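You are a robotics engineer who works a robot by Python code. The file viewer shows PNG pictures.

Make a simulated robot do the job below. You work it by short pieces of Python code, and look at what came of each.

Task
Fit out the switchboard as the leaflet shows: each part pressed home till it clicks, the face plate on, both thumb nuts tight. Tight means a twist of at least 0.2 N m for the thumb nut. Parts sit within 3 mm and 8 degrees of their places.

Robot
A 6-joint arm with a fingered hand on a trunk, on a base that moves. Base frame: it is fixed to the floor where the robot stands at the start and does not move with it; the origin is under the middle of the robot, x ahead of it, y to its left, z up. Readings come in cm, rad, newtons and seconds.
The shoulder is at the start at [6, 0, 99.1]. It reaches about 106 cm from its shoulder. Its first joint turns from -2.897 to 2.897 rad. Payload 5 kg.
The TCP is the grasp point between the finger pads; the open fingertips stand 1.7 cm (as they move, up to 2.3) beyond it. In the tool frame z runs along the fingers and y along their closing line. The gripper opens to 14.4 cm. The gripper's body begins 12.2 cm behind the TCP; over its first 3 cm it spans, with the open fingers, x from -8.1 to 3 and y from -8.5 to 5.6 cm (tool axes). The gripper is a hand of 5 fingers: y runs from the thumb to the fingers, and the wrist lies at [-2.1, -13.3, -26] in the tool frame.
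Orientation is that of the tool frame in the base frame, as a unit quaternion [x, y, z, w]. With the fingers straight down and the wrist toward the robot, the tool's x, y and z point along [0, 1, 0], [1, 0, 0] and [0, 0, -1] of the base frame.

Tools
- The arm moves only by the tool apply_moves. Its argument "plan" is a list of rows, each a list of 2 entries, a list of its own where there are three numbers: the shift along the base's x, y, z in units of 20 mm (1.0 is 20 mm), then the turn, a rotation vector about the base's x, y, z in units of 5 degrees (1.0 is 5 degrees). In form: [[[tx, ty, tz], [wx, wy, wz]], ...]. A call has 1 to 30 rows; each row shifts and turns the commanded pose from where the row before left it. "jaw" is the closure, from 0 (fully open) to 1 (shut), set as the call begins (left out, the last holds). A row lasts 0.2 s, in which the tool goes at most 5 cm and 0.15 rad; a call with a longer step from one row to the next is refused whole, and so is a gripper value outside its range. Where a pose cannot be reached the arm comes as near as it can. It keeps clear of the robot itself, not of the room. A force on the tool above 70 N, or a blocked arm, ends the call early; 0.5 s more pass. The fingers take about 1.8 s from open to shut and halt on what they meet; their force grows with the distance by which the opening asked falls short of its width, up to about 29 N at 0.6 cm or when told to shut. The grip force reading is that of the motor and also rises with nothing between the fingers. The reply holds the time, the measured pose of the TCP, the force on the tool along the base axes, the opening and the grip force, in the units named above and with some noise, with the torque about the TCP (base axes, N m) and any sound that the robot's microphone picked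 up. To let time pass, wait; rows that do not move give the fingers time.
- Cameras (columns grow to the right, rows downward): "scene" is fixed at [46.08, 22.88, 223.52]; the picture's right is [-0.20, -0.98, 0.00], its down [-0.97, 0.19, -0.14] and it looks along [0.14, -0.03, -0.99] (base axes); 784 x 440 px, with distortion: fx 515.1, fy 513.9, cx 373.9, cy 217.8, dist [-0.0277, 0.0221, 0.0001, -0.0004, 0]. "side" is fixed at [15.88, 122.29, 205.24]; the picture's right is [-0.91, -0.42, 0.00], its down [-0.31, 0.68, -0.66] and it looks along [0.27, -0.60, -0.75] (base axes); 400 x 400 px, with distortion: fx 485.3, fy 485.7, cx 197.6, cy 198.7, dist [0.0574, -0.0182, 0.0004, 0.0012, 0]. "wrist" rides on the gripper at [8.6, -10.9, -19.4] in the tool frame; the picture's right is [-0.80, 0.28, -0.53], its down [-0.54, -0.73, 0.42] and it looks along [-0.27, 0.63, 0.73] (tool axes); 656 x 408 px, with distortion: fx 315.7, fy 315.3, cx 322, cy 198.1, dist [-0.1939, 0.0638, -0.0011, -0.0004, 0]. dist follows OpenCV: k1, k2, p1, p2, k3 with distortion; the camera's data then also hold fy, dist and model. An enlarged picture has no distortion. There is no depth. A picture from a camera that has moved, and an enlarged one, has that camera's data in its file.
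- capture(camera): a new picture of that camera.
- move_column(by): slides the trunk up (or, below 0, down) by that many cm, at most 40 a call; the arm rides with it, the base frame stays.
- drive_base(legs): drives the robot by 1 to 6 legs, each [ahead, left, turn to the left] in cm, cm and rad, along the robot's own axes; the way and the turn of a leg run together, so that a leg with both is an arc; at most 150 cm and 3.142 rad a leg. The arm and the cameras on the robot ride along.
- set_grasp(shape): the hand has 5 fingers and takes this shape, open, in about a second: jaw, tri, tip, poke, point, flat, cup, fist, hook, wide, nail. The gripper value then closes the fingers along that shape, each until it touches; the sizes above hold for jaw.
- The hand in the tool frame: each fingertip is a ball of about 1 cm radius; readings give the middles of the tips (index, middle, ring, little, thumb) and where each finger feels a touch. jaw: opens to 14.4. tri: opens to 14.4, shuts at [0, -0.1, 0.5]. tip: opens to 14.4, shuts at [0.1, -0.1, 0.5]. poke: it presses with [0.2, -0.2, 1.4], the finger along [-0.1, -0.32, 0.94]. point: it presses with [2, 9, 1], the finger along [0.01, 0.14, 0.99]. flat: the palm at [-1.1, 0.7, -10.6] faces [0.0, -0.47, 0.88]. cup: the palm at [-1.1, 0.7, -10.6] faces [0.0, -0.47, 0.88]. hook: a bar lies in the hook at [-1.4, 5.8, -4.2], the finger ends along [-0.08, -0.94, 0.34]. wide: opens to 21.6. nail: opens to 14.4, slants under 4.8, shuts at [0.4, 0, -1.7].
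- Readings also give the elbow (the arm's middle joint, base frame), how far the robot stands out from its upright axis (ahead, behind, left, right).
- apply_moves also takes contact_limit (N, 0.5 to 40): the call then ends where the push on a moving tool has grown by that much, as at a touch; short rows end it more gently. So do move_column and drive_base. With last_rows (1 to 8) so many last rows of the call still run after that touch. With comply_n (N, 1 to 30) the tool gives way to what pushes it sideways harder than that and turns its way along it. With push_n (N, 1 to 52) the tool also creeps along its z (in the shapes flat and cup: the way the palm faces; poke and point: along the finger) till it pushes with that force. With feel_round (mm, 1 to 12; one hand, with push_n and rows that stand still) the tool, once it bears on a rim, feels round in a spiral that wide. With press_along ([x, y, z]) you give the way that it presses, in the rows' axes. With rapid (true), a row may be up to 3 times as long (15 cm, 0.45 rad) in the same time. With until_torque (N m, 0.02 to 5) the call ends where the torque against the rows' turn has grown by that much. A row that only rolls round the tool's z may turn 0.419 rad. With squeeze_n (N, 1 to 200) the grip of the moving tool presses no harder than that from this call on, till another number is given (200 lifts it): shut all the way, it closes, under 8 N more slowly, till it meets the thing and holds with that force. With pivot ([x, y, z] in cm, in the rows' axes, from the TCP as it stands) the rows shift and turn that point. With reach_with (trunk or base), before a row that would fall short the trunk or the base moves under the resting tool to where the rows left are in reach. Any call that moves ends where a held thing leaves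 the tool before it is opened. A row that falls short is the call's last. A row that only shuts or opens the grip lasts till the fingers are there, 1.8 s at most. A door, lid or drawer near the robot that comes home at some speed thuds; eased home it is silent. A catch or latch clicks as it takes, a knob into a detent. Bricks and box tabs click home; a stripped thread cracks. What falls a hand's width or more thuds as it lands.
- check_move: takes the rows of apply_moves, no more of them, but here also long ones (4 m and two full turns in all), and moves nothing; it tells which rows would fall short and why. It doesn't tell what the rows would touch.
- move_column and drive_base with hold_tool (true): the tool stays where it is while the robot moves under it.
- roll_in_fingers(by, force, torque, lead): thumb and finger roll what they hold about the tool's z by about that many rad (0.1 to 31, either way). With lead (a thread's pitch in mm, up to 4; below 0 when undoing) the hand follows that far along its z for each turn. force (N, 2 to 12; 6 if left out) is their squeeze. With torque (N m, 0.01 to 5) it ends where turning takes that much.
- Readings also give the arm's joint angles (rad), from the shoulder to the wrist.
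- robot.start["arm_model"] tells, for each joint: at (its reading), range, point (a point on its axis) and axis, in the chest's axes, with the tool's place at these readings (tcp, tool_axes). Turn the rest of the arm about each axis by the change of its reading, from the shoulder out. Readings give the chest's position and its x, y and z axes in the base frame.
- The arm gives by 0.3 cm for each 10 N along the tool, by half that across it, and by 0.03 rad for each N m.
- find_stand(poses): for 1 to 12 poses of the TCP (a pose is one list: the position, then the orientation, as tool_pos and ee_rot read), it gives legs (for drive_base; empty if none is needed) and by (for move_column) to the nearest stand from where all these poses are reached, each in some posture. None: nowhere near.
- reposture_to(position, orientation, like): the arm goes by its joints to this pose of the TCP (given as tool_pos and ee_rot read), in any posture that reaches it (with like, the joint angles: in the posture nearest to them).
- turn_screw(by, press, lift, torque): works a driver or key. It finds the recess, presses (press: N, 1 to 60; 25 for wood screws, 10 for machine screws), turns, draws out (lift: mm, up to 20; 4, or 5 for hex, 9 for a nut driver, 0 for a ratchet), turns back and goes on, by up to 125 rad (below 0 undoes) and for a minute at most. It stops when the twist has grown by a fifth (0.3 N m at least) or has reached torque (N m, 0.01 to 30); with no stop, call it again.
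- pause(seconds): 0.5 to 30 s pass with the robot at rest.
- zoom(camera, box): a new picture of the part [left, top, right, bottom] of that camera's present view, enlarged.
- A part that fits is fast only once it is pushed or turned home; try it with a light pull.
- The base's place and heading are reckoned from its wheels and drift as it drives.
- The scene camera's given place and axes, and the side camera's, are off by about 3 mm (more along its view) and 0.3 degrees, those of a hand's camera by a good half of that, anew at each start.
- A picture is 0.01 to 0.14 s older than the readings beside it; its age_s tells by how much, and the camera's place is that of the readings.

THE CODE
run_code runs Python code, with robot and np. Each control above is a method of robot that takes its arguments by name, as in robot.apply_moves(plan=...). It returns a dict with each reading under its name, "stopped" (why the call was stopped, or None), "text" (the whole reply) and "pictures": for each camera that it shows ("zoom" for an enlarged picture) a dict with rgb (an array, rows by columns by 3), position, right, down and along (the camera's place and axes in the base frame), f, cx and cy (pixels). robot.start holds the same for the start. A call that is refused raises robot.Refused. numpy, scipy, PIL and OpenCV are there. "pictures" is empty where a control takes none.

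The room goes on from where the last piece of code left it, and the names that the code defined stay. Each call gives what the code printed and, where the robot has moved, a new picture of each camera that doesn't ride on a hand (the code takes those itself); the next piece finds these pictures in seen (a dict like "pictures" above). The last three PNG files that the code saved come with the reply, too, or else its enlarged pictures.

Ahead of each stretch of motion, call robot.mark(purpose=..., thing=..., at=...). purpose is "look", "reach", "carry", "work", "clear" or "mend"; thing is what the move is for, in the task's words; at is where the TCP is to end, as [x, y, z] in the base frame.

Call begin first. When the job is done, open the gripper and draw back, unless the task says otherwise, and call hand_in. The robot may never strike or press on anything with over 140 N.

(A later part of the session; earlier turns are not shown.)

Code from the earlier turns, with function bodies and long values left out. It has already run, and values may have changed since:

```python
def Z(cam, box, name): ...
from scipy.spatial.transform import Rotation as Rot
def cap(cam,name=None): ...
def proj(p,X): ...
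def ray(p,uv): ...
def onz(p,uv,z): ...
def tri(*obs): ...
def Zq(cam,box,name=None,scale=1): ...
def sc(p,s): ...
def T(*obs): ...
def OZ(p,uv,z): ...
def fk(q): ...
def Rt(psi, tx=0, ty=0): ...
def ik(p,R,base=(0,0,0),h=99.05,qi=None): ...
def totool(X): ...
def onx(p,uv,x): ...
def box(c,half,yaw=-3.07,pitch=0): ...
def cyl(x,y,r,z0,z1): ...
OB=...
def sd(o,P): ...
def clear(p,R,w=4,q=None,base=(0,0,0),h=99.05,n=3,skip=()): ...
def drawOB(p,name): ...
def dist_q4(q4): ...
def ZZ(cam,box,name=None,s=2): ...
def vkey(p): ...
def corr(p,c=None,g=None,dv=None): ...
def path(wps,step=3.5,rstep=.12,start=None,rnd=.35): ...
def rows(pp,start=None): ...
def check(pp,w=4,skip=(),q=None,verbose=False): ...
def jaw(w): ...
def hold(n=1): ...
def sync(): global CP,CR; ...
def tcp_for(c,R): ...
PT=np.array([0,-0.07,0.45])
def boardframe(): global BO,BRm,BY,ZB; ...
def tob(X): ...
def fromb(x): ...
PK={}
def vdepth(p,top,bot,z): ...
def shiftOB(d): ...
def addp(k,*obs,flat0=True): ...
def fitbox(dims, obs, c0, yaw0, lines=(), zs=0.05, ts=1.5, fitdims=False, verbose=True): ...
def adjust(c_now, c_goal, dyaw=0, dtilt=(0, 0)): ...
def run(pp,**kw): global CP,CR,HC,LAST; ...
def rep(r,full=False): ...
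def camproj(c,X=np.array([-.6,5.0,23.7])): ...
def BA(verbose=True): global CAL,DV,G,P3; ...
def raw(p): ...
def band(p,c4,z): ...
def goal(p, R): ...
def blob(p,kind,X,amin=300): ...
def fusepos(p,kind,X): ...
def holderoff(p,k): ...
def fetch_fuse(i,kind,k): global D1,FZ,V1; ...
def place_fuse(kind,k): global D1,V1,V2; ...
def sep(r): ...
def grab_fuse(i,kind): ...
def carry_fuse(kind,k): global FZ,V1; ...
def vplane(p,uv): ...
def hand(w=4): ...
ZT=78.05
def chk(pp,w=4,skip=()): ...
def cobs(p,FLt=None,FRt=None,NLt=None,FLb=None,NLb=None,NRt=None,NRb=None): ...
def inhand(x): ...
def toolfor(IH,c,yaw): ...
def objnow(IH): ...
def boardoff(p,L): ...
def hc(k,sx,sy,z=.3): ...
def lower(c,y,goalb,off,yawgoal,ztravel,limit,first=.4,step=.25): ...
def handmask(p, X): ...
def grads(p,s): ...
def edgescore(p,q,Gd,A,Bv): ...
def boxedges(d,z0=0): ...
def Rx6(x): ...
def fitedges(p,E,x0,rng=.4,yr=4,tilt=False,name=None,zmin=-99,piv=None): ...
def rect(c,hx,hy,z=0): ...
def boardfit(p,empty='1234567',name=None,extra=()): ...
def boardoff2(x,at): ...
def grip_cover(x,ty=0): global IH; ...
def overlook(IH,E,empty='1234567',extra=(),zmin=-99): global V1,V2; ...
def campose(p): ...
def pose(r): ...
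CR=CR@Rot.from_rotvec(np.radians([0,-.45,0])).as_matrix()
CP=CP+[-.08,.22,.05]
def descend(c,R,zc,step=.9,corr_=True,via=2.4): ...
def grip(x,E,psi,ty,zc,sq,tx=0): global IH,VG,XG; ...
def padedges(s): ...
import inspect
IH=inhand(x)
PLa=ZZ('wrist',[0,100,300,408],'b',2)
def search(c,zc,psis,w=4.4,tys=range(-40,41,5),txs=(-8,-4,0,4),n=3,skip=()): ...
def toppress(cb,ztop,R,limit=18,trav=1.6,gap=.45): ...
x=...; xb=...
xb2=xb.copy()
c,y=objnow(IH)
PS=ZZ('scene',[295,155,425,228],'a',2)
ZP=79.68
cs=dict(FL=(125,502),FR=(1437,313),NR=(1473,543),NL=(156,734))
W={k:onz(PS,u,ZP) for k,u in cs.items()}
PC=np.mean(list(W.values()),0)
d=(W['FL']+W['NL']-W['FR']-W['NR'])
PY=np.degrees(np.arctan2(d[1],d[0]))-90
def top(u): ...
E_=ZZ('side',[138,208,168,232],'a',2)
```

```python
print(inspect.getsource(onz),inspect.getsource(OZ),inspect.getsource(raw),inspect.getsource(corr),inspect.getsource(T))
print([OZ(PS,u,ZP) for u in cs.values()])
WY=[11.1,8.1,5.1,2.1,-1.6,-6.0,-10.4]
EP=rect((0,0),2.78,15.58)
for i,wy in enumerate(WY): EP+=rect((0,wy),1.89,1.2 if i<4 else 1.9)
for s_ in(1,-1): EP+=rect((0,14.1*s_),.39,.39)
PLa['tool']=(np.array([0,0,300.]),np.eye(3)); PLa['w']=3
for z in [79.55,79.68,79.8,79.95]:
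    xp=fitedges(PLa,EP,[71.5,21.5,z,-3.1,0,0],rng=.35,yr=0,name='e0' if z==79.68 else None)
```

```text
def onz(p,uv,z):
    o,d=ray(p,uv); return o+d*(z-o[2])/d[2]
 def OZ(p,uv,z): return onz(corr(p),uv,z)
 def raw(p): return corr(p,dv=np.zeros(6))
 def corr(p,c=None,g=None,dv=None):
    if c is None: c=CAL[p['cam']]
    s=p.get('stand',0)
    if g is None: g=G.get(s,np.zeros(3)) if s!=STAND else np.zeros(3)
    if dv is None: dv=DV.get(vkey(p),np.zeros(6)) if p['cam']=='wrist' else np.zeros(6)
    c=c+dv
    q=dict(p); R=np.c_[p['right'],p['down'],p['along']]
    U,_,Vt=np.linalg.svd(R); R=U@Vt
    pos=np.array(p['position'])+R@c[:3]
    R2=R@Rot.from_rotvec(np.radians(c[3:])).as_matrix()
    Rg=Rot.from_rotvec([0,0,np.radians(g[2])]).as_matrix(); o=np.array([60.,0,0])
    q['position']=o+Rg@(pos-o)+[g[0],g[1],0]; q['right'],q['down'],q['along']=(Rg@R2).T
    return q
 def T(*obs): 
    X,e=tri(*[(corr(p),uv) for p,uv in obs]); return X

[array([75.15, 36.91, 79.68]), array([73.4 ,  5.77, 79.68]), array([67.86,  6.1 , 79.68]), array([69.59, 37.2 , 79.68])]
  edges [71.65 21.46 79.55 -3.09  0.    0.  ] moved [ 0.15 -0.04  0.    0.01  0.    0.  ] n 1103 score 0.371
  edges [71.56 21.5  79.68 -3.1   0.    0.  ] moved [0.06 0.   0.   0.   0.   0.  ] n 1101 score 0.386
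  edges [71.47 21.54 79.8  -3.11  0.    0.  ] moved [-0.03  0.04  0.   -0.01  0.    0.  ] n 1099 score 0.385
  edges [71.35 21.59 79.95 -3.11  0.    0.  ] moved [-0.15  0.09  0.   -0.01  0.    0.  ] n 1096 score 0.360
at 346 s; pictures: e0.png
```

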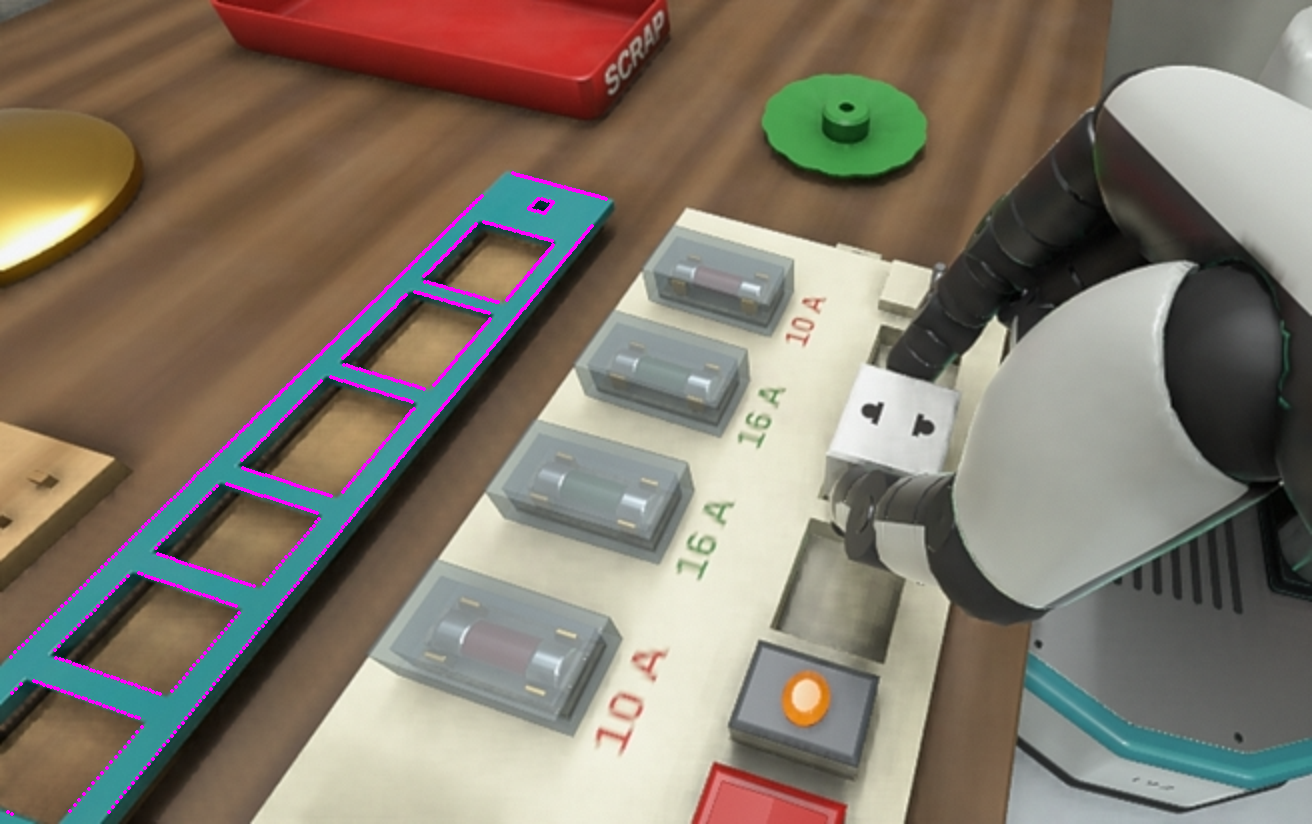

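```python
a=OZ(E_,(146,305),79.72); print([ (z,np.round(proj(corr(E_),np.array([[a[0],a[1],79.72-z]]))[0])) for z in (.4,.5,.6)])
xp=np.array([71.53,21.51,79.72,-3.1,0,0]); OB['frack']=box([81.0,30,78.5],[2.65,8.05,.65],BY)
tx=-3; Rq=Rt(BY,tx,0); ZG=79.72-.28+.17
pq=np.array([xp[0],xp[1]+.15,ZG])-Rq@PT; print(pq,clear(pq,Rq,6.6,n=4,skip=('table',)))
p0=CP.copy()
robot.mark(purpose='clear',thing='regulator',at=list(p0+[0,0,3]))
r=run(hold(1)+path([(p0+[0,0,3],CR)],step=1.6),jaw=jaw(4.3))
pp=path([((57,21.3,87.5),CR),(pq+[0,0,7],Rq)],step=3.2)
if chk(pp,4.3):
    robot.mark(purpose='reach',thing='face plate',at=list(pq))
    r=run(pp); r=robot.set_grasp(shape='tri'); LAST=r; rep(r)
    r=run(path([(pq+[0,0,2.6],Rq)],step=.8),jaw=jaw(6.7))
    print(r['text'][:700])
    PLb=ZZ('wrist',[60,80,520,408],None,2); x=fitedges(PLb,EP,xp,rng=.28,yr=0,name='e0')
```

```text
[(0.4, array([149., 325.])), (0.5, array([149., 330.])), (0.6, array([150., 335.]))]
[71.58 21.66 80.06] [(1.0, 'board', 'thumb'), (1.1, 'covers', 'thumb'), (1.3, 'frack', 'tip'), (7.1, 'breaker', 'thumb')]
t 348.0 pos [52.78 20.9  85.17] err [-0.08  0.15 -0.08] [ 0.07 -0.32  0.38] F [-0.5, 0.3, 0.2] M [-0.04, 0.0, -0.01] w 4.57 g 0.0 tips [0.04 3.23 0.55] [ 0.   -3.32  0.45]
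rows 8 ikerr 0.00 maxdq 0.06 min|q6| 1.05 qend [-0.9   0.23  1.72 -1.02  1.05  1.07] [(1.9, 'covers', 'tip', (54, 21, 86)), (1.9, 'shaft', 'tip', (54, 21, 86)), (2.1, 'reg', 'tip', (54, 21, 86)), (2.8, 'sw', 'tip', (54, 21, 86))]
every row is in reach
t 350.1 pos [71.55 21.92 86.8 ] err [-0.03  0.26 -0.26] [-0.06  0.36  0.13] F [0.5, -0.6, -0.2] M [-0.04, -0.02, 0.0] w 4.57 g 0.0 tips [0.04 3.23 0.55] [ 0.   -3.32  0.45]
t 351.0 pos [71.57 21.99 87.  ] err [-0.    0.33 -0.07] [0.07 0.09 0.16] F [0.1, 0.4, -0.5] M [-0.01, 0.04, 0.02] w 13.51 g 0.1 tips [1.23 8.1  0.48] [-0.01 -8.16  0.31]
t 353.0 pos [71.51 21.88 82.52] err [-0.06  0.23 -0.14] [0.1  0.04 0.12] F [0.3, 0.2, -0.3] M [0.02, 0.01, -0.01] w 7.07 g 0.0 tips [1.17 4.4  0.53] [ 0.08 -4.9   0.47]
clock: 353.0
tool_pos: [71.48, 21.89, 82.53]
ee_rot: [0.726, 0.688, 0.017, 0.016]
wrist_force: [0.3, 0.2, -0.3]
moment: [0.02, 0.01, -0.01]
width: 7.07
grip_force: 0.0
shape: tri
fingertips: [[1.17, 4.4, 0.53], [-1.34, 4.52, 0.51], [-3.57, -0.98, -7.92], [-5.2, -1.23, -8.81], [0.08, -4.9, 0.47]]
joint angles: [-0.902, 0.264, 0.0, 1.78, -1.047, 0.962, 1.182]
elbow: [33.22, -10.0, 123.29]
joints allow a turn about the tool's z of: [1.745, -0.524]
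trunk travel left (down, up): [-31.0, 28.0]
robot x, y, heading: [19.13, -20.18, 0.003]
stands out: [61.6, 31.9, 53.0, 31.9]
chest position: [19.03, -19.94, 90.16]
chest axes: [[1.0, 0.0031, -0.0006], [-0.0031, 1.0, -0.0015], [0.0006, 0.0015, 1.0]]
  edges [71.5  21.56 79.72 -3.18  0.    0.  ] moved [-0.03  0.05  0.   -0.08  0.    0.  ] n 945 score 0.370
at 353 s; pictures: scene, side, e0.png
```

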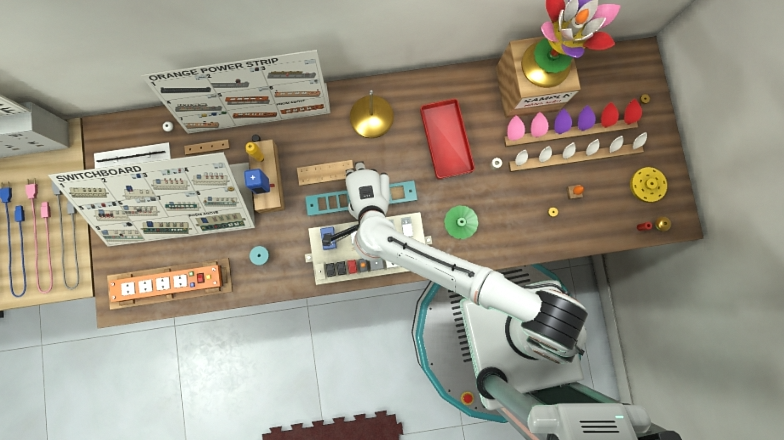

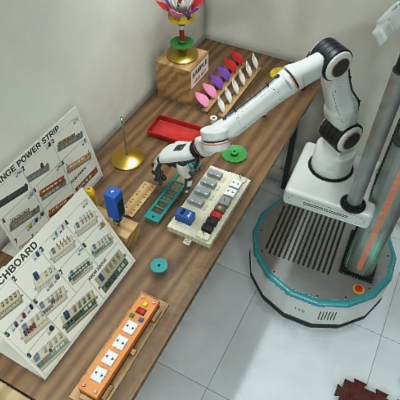

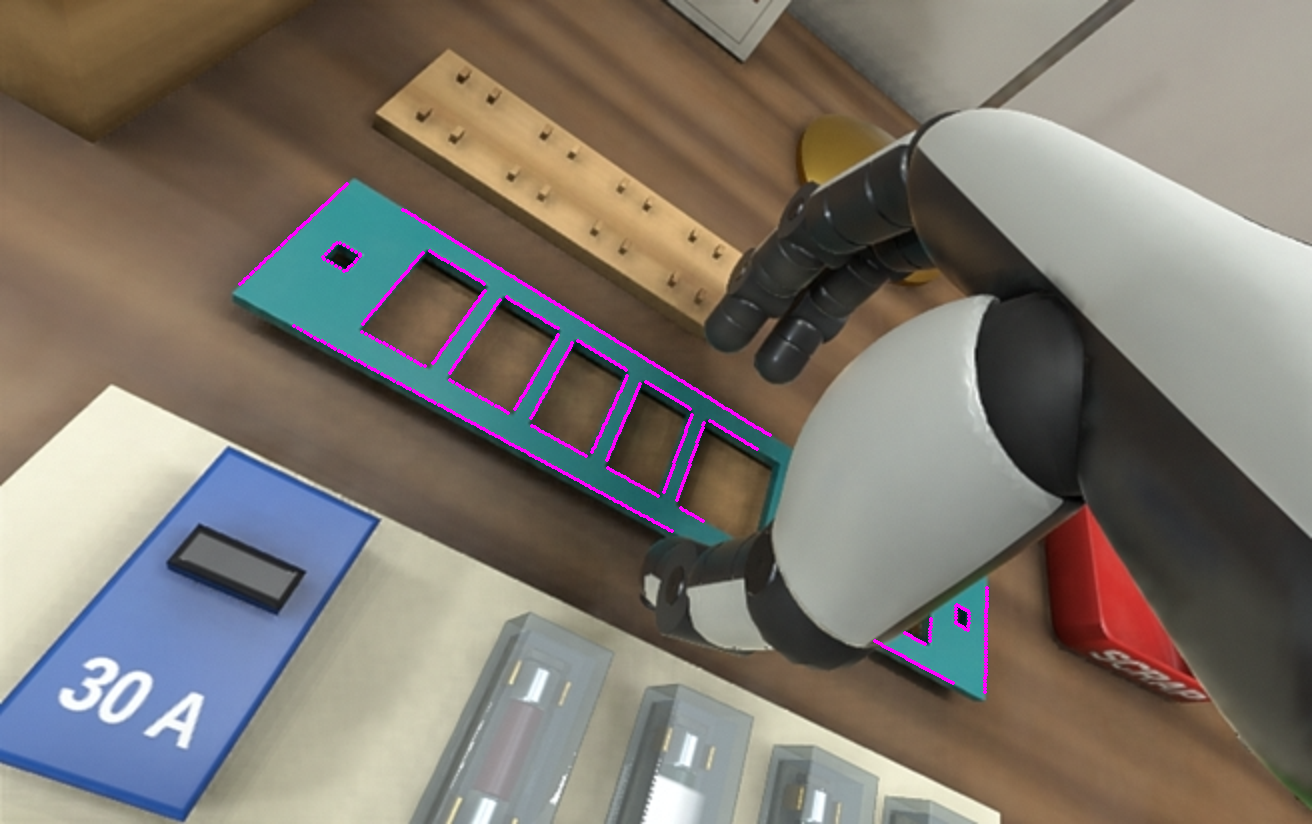

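```python
Rq=Rt(x[3],-2,0); tp,tR=pose(LAST)
pg=np.array([x[0],x[1]+.1,0])-Rq@np.array([0,-.15,.5]); pg[2]=80.12; pg+=(CP-tp)*[.7,.7,.9]
r=run(path([(pg,Rq)],step=.7),contact_limit=5)
r=run(hold(5),jaw=1,squeeze_n=12); print(r['fingertips'])
PLc=ZZ('wrist',[60,80,520,408],None,2); XG=fitedges(PLc,EP,x,rng=.28,yr=0,name='e0'); IH=inhand(XG); print(IH[0])
V=ZZ('wrist',[250,200,380,330],'a',1.5)
```

```text
t 354.5 pos [71.44 21.62 80.09] err [-0.23  0.13 -0.15] [-0.02 -0.26  0.11] F [-0.8, 0.4, 0.2] M [-0.02, 0.01, 0.04] w 7.02 g 0.2 tips [1.17 4.53 0.64] [-0.09 -4.53  0.38]
t 356.6 pos [71.44 21.62 80.11] err [-0.23  0.12 -0.14] [-0.02 -0.27  0.1 ] F [0.0, 1.8, -0.1] M [0.01, 0.0, 0.01] w 4.99 g 12.5 tips [1.18 3.31 0.55] [ 0.01 -3.69  0.41]
   > mean force: [0.14, -0.14, 0.21]
   > touch: [[1.21, 2.75, 0.55], [-1.15, 2.68, 0.58], -, -, [0.0, -2.9, 0.56]]
[[1.18, 3.31, 0.55], [-1.23, 3.56, 0.48], [-3.48, -0.9, -9.05], [-5.22, -0.86, -9.87], [0.01, -3.69, 0.41]]
  edges [71.35 21.51 79.72 -2.76  0.    0.  ] moved [-0.15 -0.05  0.    0.42  0.    0.  ] n 946 score 0.368
[-0.11 -0.11  0.38]
at 357 s; pictures: scene, side, e0.png, a.png
```

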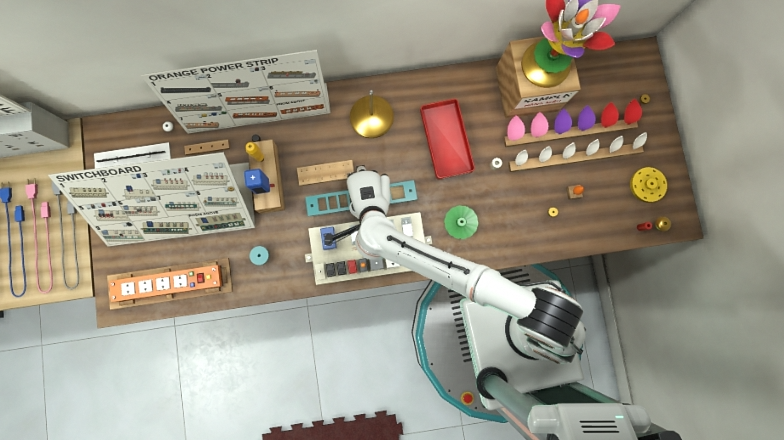

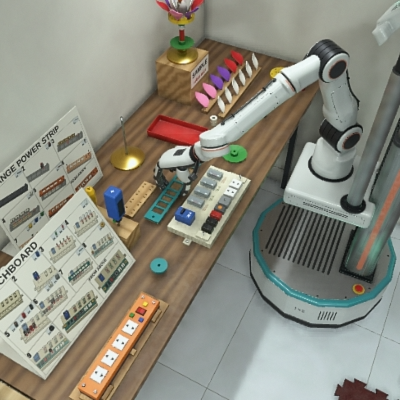

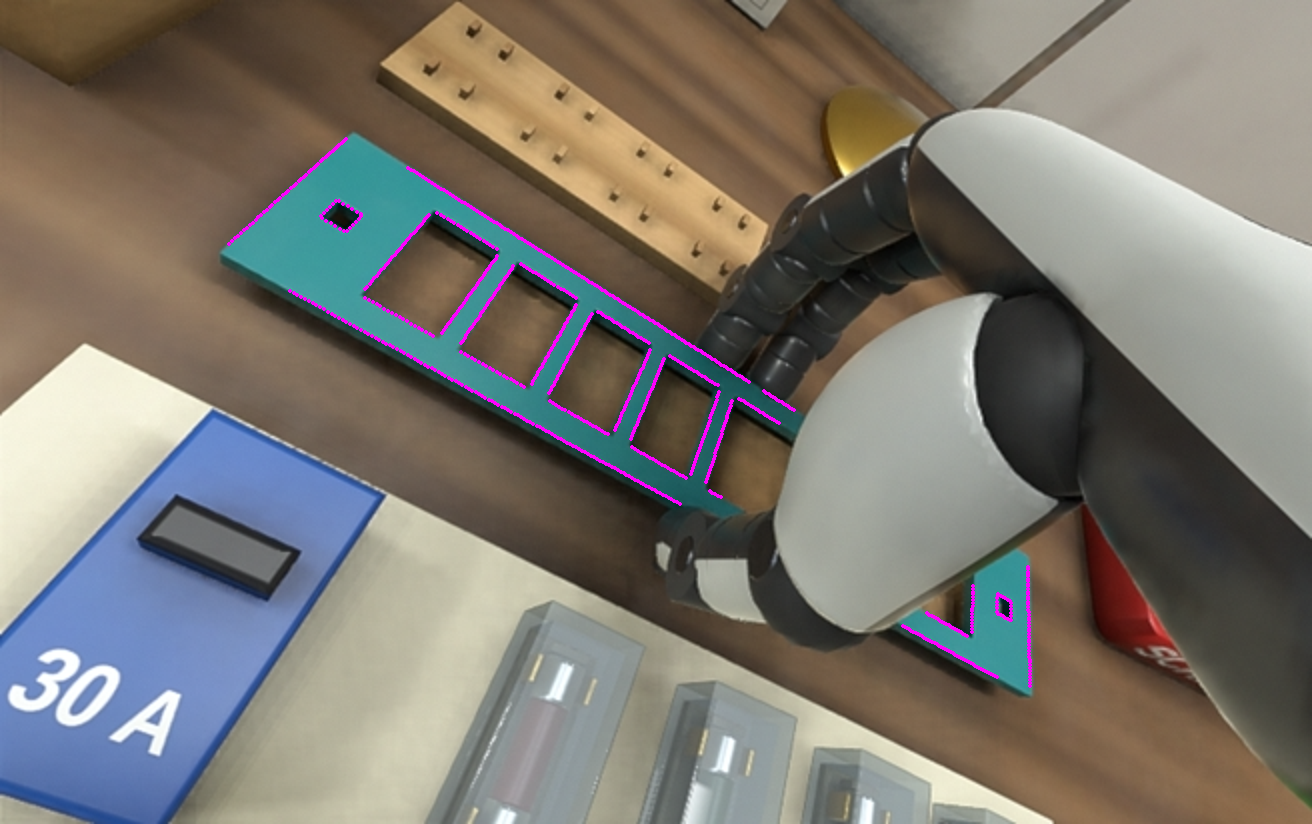

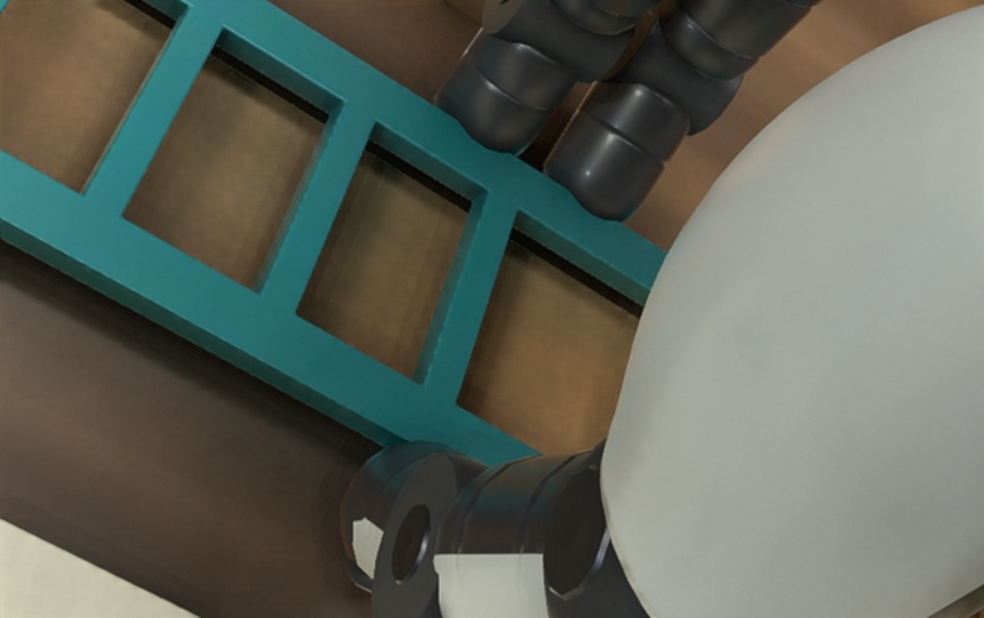

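```python
p1=CP.copy(); pt,Rtt=toolfor(IH,fromb([-4.51,0,3.45]),BY); pt+=[.17,-.15,0]
wps=[(p1+[0,0,3],CR),(p1+[-1.5,0,6.5],CR),(np.r_[pt[:2]+[2.5,0],p1[2]+6.7],Rtt),(pt+[0,0,1.3],Rtt)]
pp=path(wps,step=2.0); pp+=path([(pt,Rtt)],step=.7,start=pp[-1])
if chk(pp,5.5):
    robot.mark(purpose='carry',thing='face plate',at=list(pt))
    r=run(pp); print(sep(r))
    PLd=ZZ('wrist',[60,80,520,408],None,2); c,y=objnow(IH)
    x=fitedges(PLd,EP,[*c,y,0,0],rng=.14,yr=0,tilt=True,name='e0'); print(tob(x[:3]))
```

```text
rows 16 ikerr 0.00 maxdq 0.05 min|q6| 0.94 qend [-1.26  0.04  2.02 -1.13  1.23  1.38] [(1.1, 'covers', 'tip', (53, 22, 84)), (1.2, 'sw', 'tip', (53, 22, 84)), (1.3, 'reg', 'tip', (53, 22, 84)), (1.9, 'frack', 'tip', (72, 21, 81))]
every row is in reach
t 360.2 pos [52.87 22.75 84.05] err [-0.03  0.25 -0.11] [ 0.1   0.01 -0.  ] F [-0.2, 0.7, -1.1] M [0.0, 0.0, 0.0] w 4.99 g 11.8 tips [1.18 3.31 0.55] [ 0.06 -3.66  0.39]
   > touch: [[1.24, 2.63, 0.48], [-1.26, 2.75, 0.56], -, -, [0.09, -2.92, 0.46]]
6.970000000000001
  edges [52.77 22.66 83.66 -3.75 -0.14 -0.54] moved [-0.01  0.02  0.   -0.63 -0.14 -0.54] n 946 score 0.367
[-4.38  0.13  3.34]
at 360 s; pictures: scene, side, e0.png
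```

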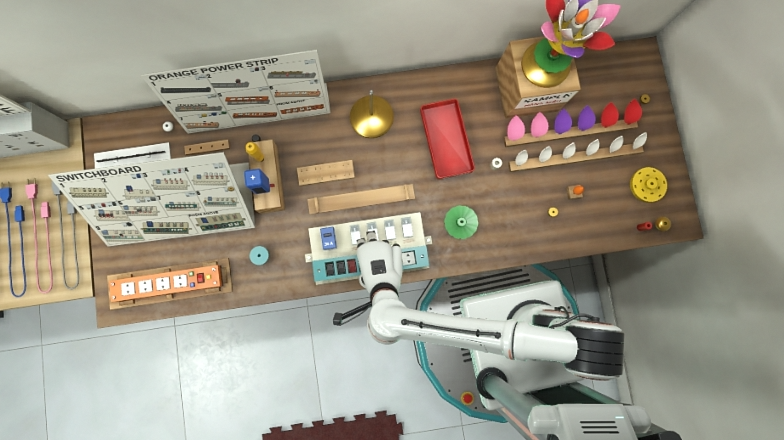

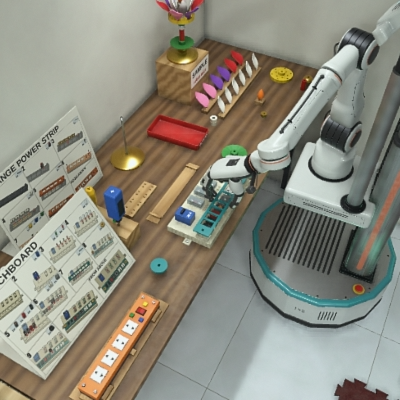

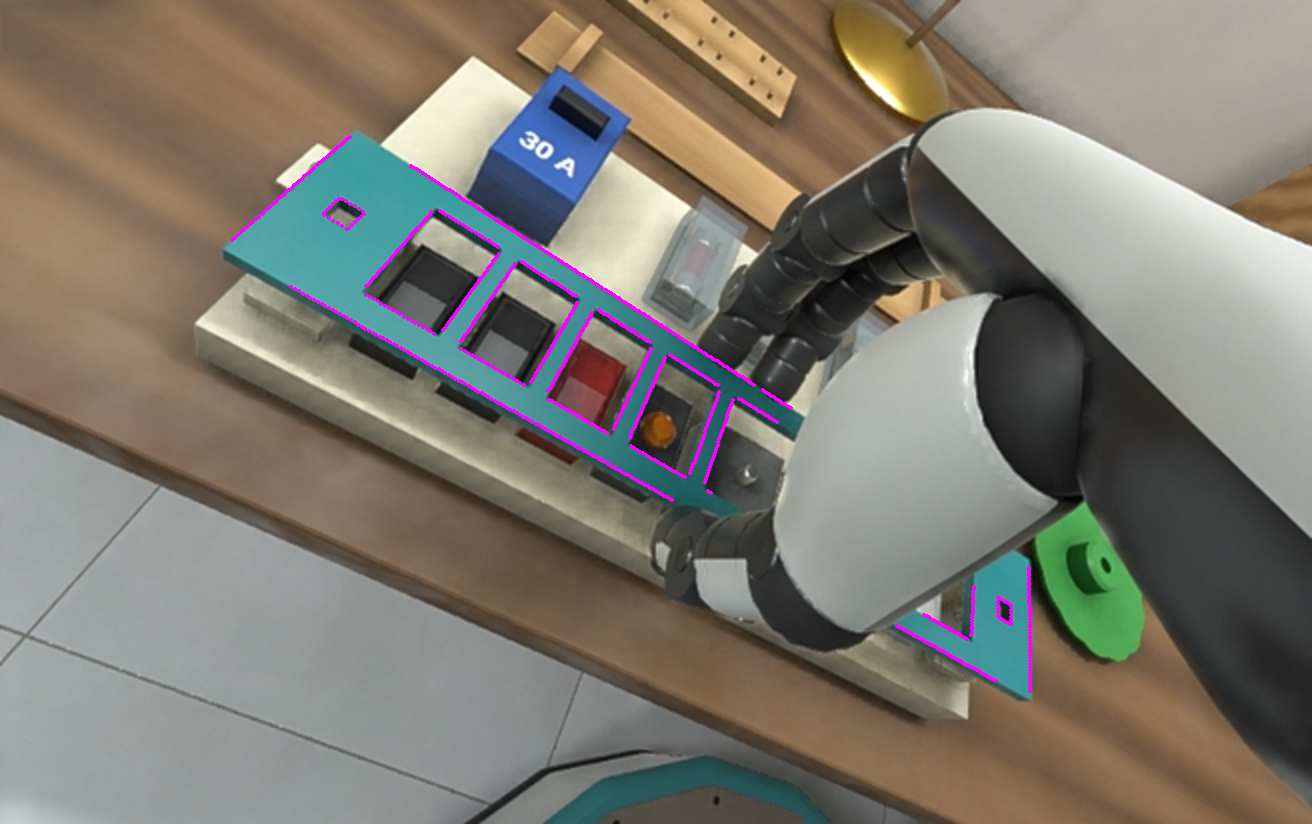

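```python
HL=ZZ('scene',[305,252,365,286],'a',1.5); HR=ZZ('scene',[388,243,438,271],'b',1.5); HS=ZZ('side',[168,175,248,255],'c',2.5)
print(proj(corr(HL),np.array([P3['studL']])),proj(corr(HR),np.array([P3['studR']])))
```

```text
[[281.28 376.65]] [[787.44 313.34]]
at 360 s; pictures: a.png, b.png, c.png
```

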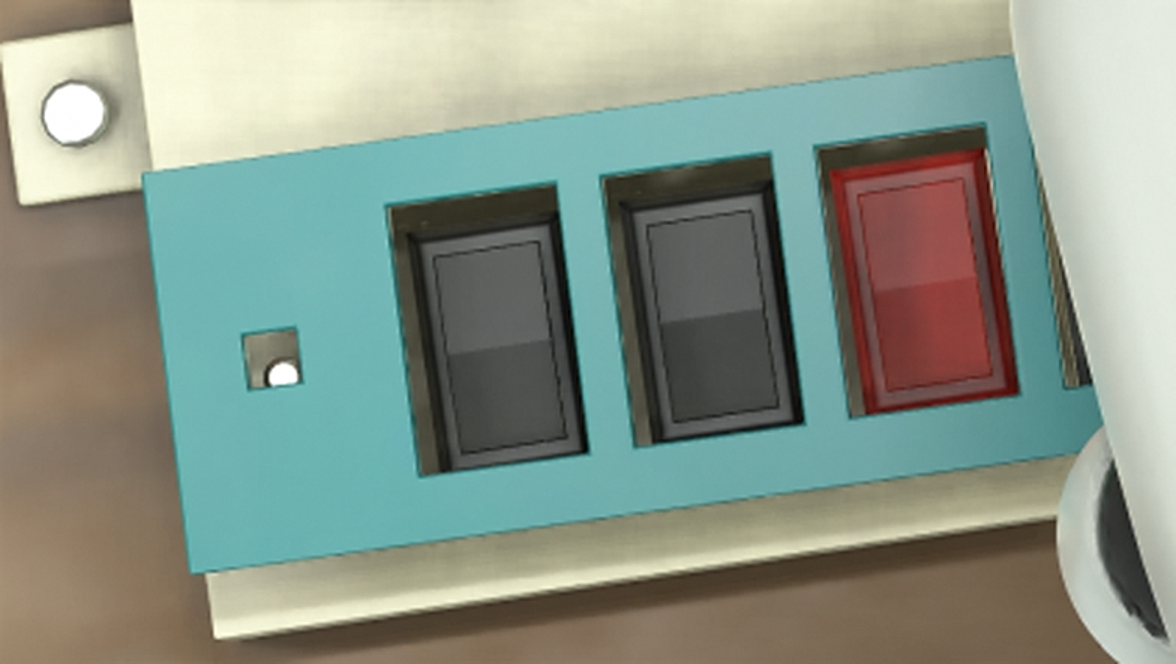

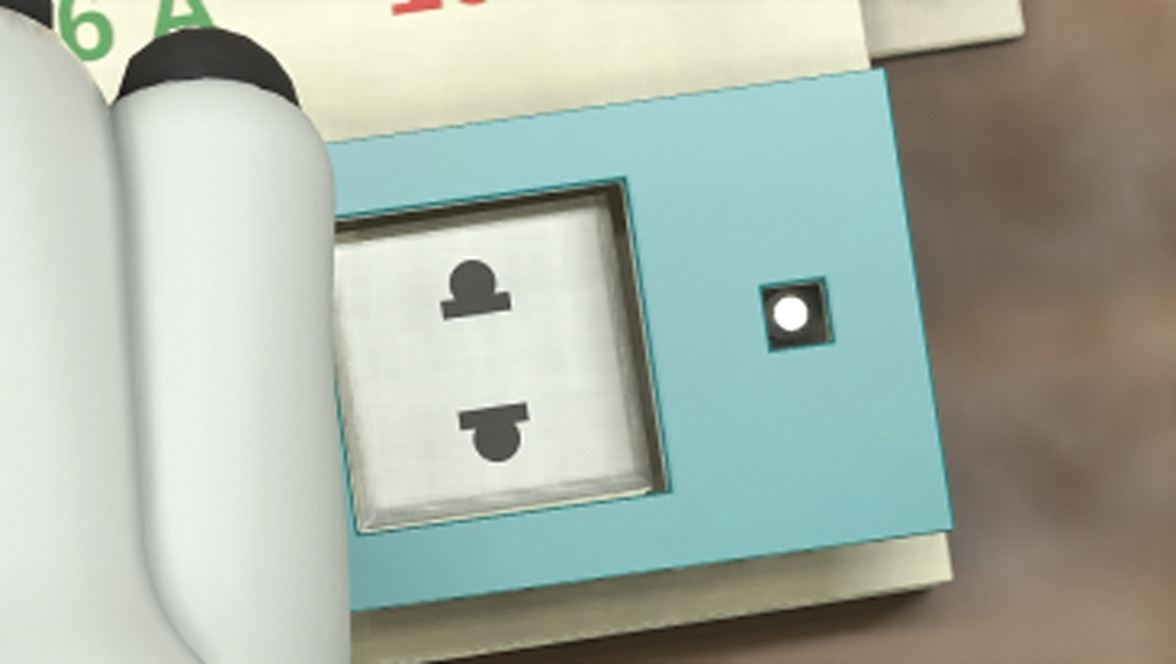

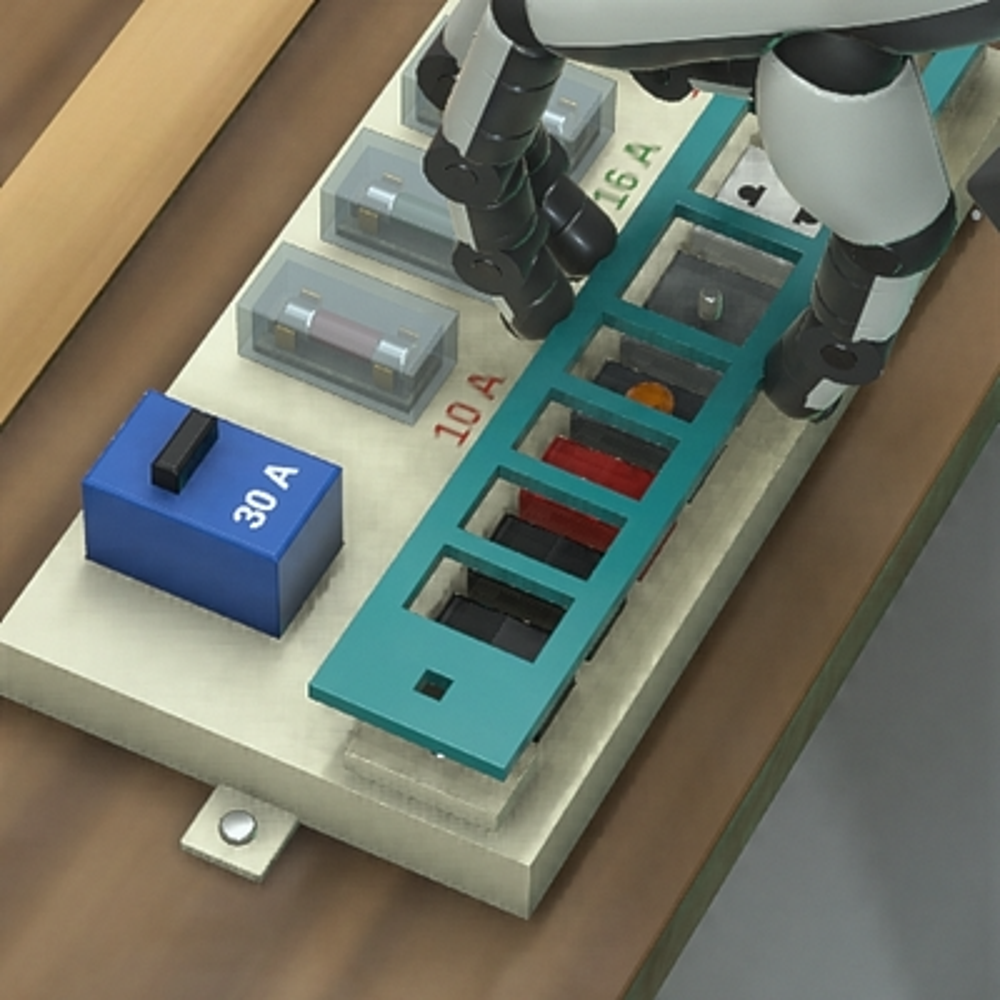

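```python
hl=OZ(HL,(272.5,358.5),83.63); sl=OZ(HL,(283,375),82.71); hr=OZ(HR,(796.5,313.5),83.69); sr=OZ(HR,(790.5,313),82.71)
print(sl-hl,sr-hr)
ang=lambda v: np.degrees(np.arctan2(v[1],v[0])); dy=ang(sl-sr)-ang(hl-hr); c=(hl+hr)/2; g=(sl+sr)/2; g[2]=c[2]; print(dy,g-c)
p,R=adjust(c,g,dy,dtilt=(0.1,0))
robot.mark(purpose='carry',thing='face plate',at=list(p-[0,0,2]))
r=run(path([(p-[0,0,.1],R)],step=.12,rstep=.005)+path([(p-[0,0,1.0],R)],step=.25,start=(p-[0,0,.1],R)),contact_limit=3)
c,y=objnow(IH); print(tob(c),y)
HL=ZZ('scene',[305,252,365,286],'a',1.5); HR=ZZ('scene',[388,243,438,271],'b',1.5)
```

```text
[-0.2  -0.01 -0.92] [ 0.06 -0.03 -0.98]
0.5400941014411842 [-0.07 -0.02  0.  ]
t 361.9 pos [52.71 22.71 83.23] err [-0.11  0.23  0.06] [-0.05 -0.04 -0.18] F [-0.3, -0.8, -0.4] M [-0.02, -0.02, 0.0] w 5.03 g 12.4 tips [1.18 3.31 0.55] [ 0.06 -3.66  0.39]
   > touch: [[1.23, 2.6, 0.53], [-1.27, 2.66, 0.45], -, -, [0.14, -2.84, 0.48]]
[-4.52  0.06  2.51] -2.7604025715616523
at 362 s; pictures: scene, side, a.png, b.png
```

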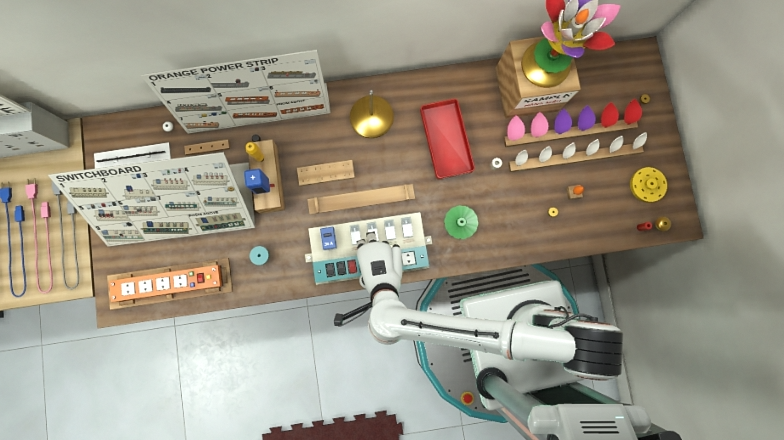

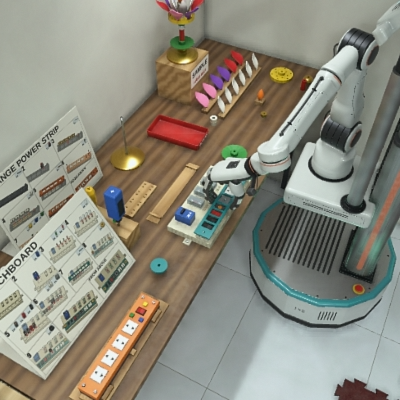

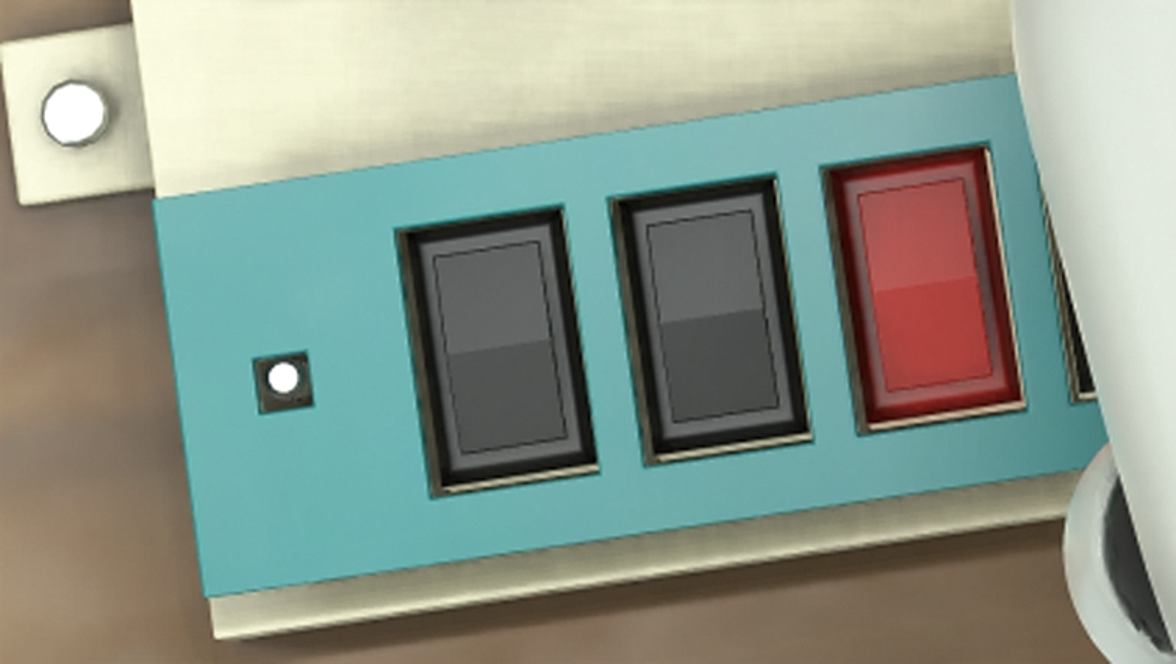

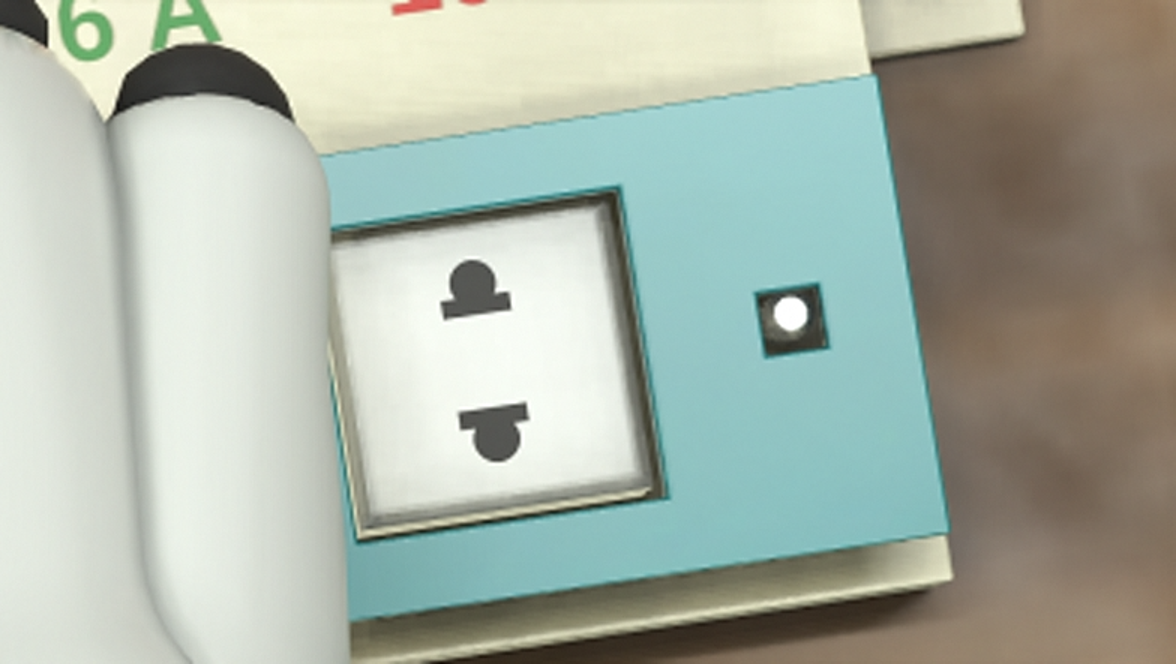

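```python
p=CP+[.07,0,0]
r=run(path([(p-[0,0,.2],CR),(p-[0,0,1.75],CR)],step=.25),contact_limit=7)
c,y=objnow(IH); print(tob(c),y)
PLe=ZZ('wrist',[60,80,520,408],None,2); x=fitedges(PLe,EP,[*c,y,0,0],rng=.14,yr=0,tilt=True,name='e0'); print(tob(x[:3]))
HS=ZZ('side',[168,175,248,255],'c',2.5)
```

```text
t 363.8 pos [52.78 22.7  82.43] err [-0.12  0.22  0.09] [-0.11 -0.65 -0.12] F [0.1, 0.4, 0.4] M [-0.02, -0.03, 0.0] w 4.98 g 11.6 tips [1.18 3.31 0.55] [ 0.04 -3.64  0.4 ]
   > touch: [[1.1, 2.71, 0.47], [-1.36, 2.69, 0.51], -, -, [-0.03, -2.9, 0.52]]
   > stopped in row 7: the force on the tool changed by as much as was asked; the commanded pose now lies on the row's line, as far along as the tool got
[-4.46  0.06  1.71] -2.6950776208775418
  edges [52.68 22.59 82.04 -2.83  0.32 -0.9 ] moved [-0.   -0.01  0.   -0.14  0.32 -0.9 ] n 946 score 0.377
[-4.46  0.05  1.71]
at 364 s; pictures: scene, side, e0.png, c.png
```

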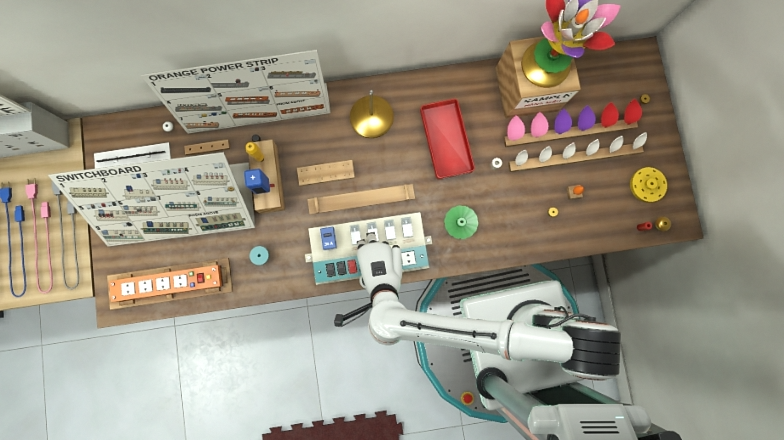

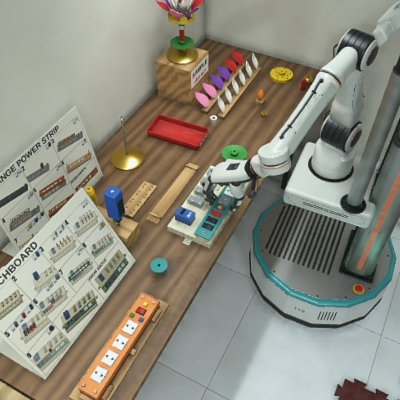

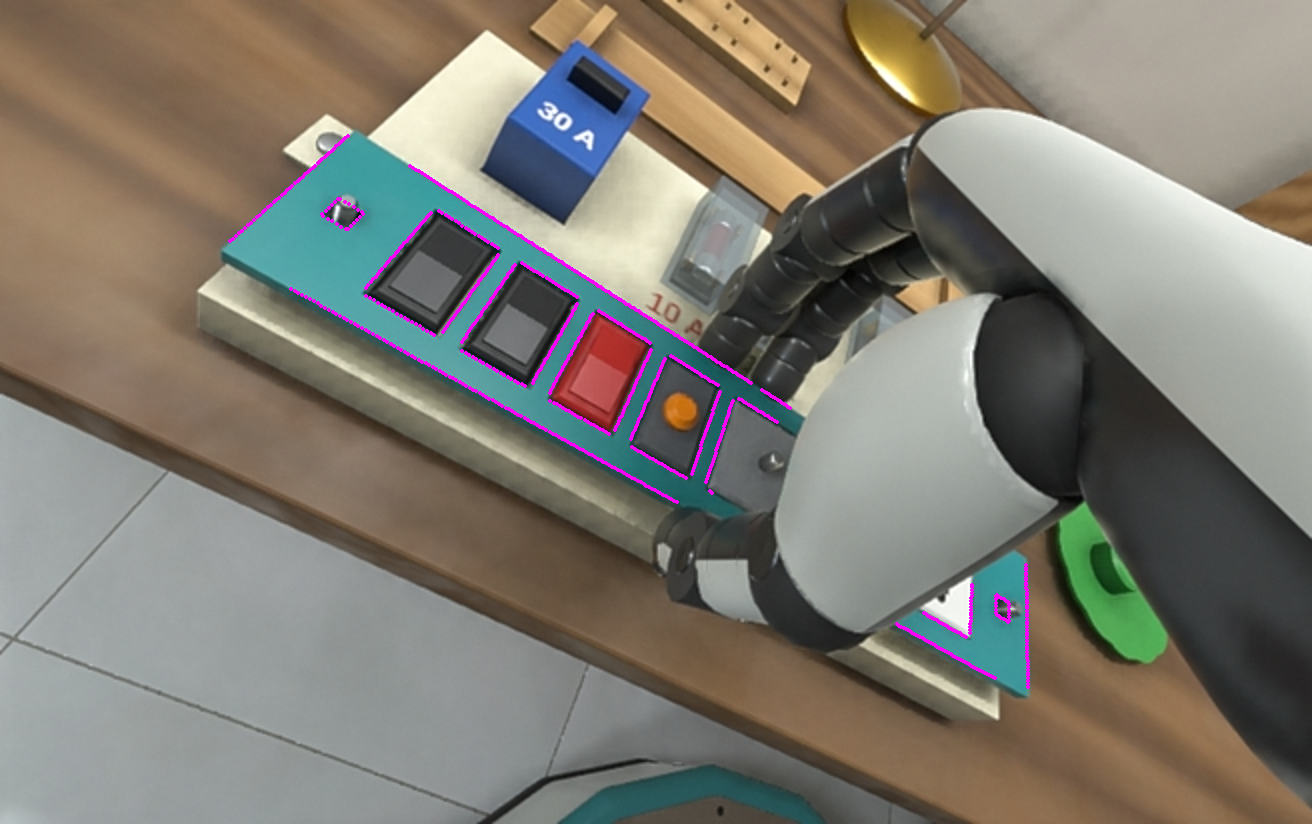

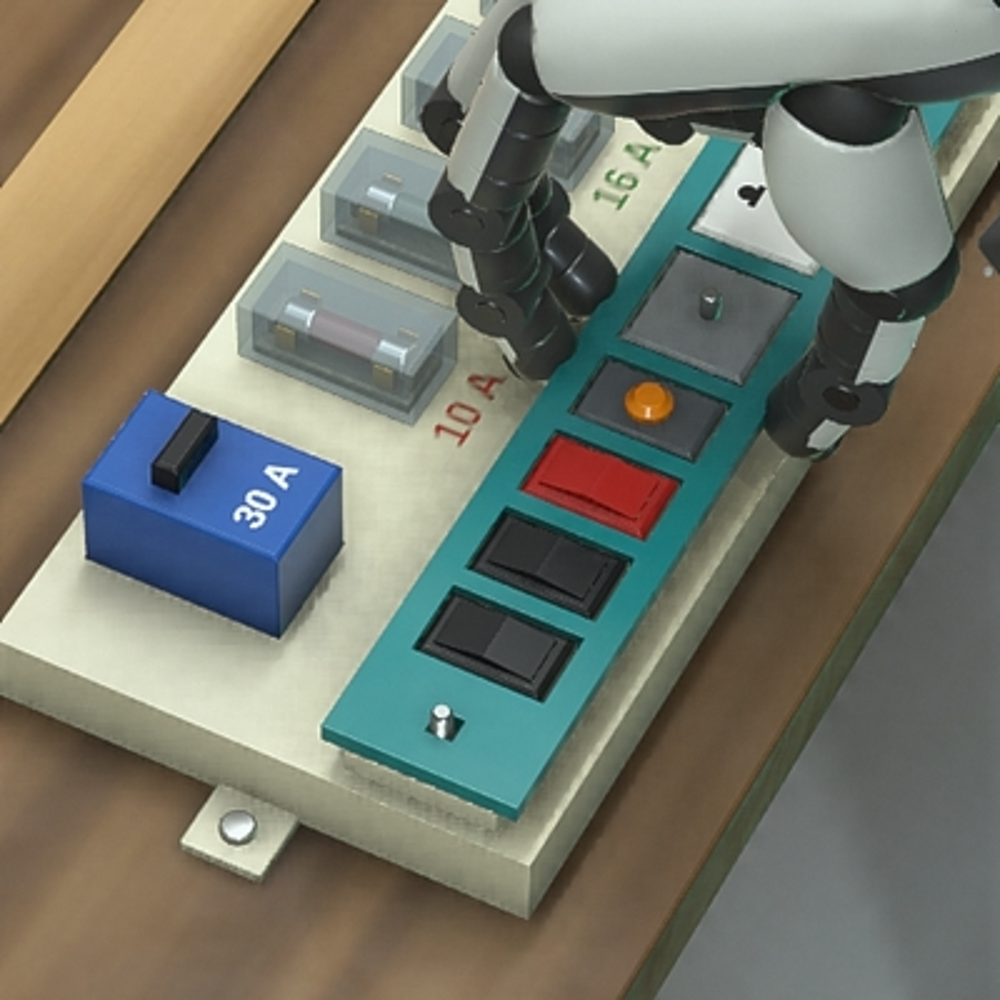

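```python
p0=CP.copy()
robot.mark(purpose='clear',thing='face plate',at=list(p0+[0,0,3]))
r=run(hold(1)+path([(p0+[0,0,2.2],CR)],step=1.1),jaw=jaw(6.0))
PLe=ZZ('wrist',[60,80,520,408],None,2)
for z in [1.15,1.3,1.45,1.6,1.75]:
    x=fitedges(PLe,EP,[*fromb([-4.51,0,z]),BY,0,0],rng=.21,yr=0,tilt=True,name='e0' if z==1.3 else None); print(z,tob(x[:3]))
HS=ZZ('side',[168,175,248,255],'c',2.5)
```

```text
t 365.7 pos [52.74 22.52 84.61] err [-0.16  0.04  0.07] [-0.01 -0.2  -0.18] F [-0.4, 0.5, -0.2] M [-0.01, 0.0, 0.01] w 6.08 g 0.0 tips [1.3  4.11 0.62] [ 0.04 -4.35  0.48]
  edges [52.69 22.5  81.48 -3.11  0.2  -1.39] moved [ 0.06 -0.04  0.    0.01  0.2  -1.39] n 951 score 0.320
1.15 [-4.45 -0.04  1.15]
  edges [52.62 22.5  81.63 -3.39 -0.43 -0.88] moved [-0.01 -0.04  0.   -0.27 -0.43 -0.88] n 950 score 0.333
1.3 [-4.52 -0.04  1.3 ]
  edges [52.54 22.47 81.78 -3.19  0.07 -0.03] moved [-0.09 -0.07  0.   -0.07  0.07 -0.03] n 948 score 0.337
1.45 [-4.6  -0.08  1.45]
  edges [52.45 22.41 81.93 -2.88  0.79  0.92] moved [-0.17 -0.13  0.    0.24  0.79  0.92] n 948 score 0.325
1.6 [-4.68 -0.14  1.6 ]
  edges [52.39 22.61 82.08 -2.84  0.87  1.64] moved [-0.24  0.08  0.    0.28  0.87  1.64] n 946 score 0.317
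1.75 [-4.75  0.06  1.75]
at 366 s; pictures: scene, side, e0.png, c.png
```

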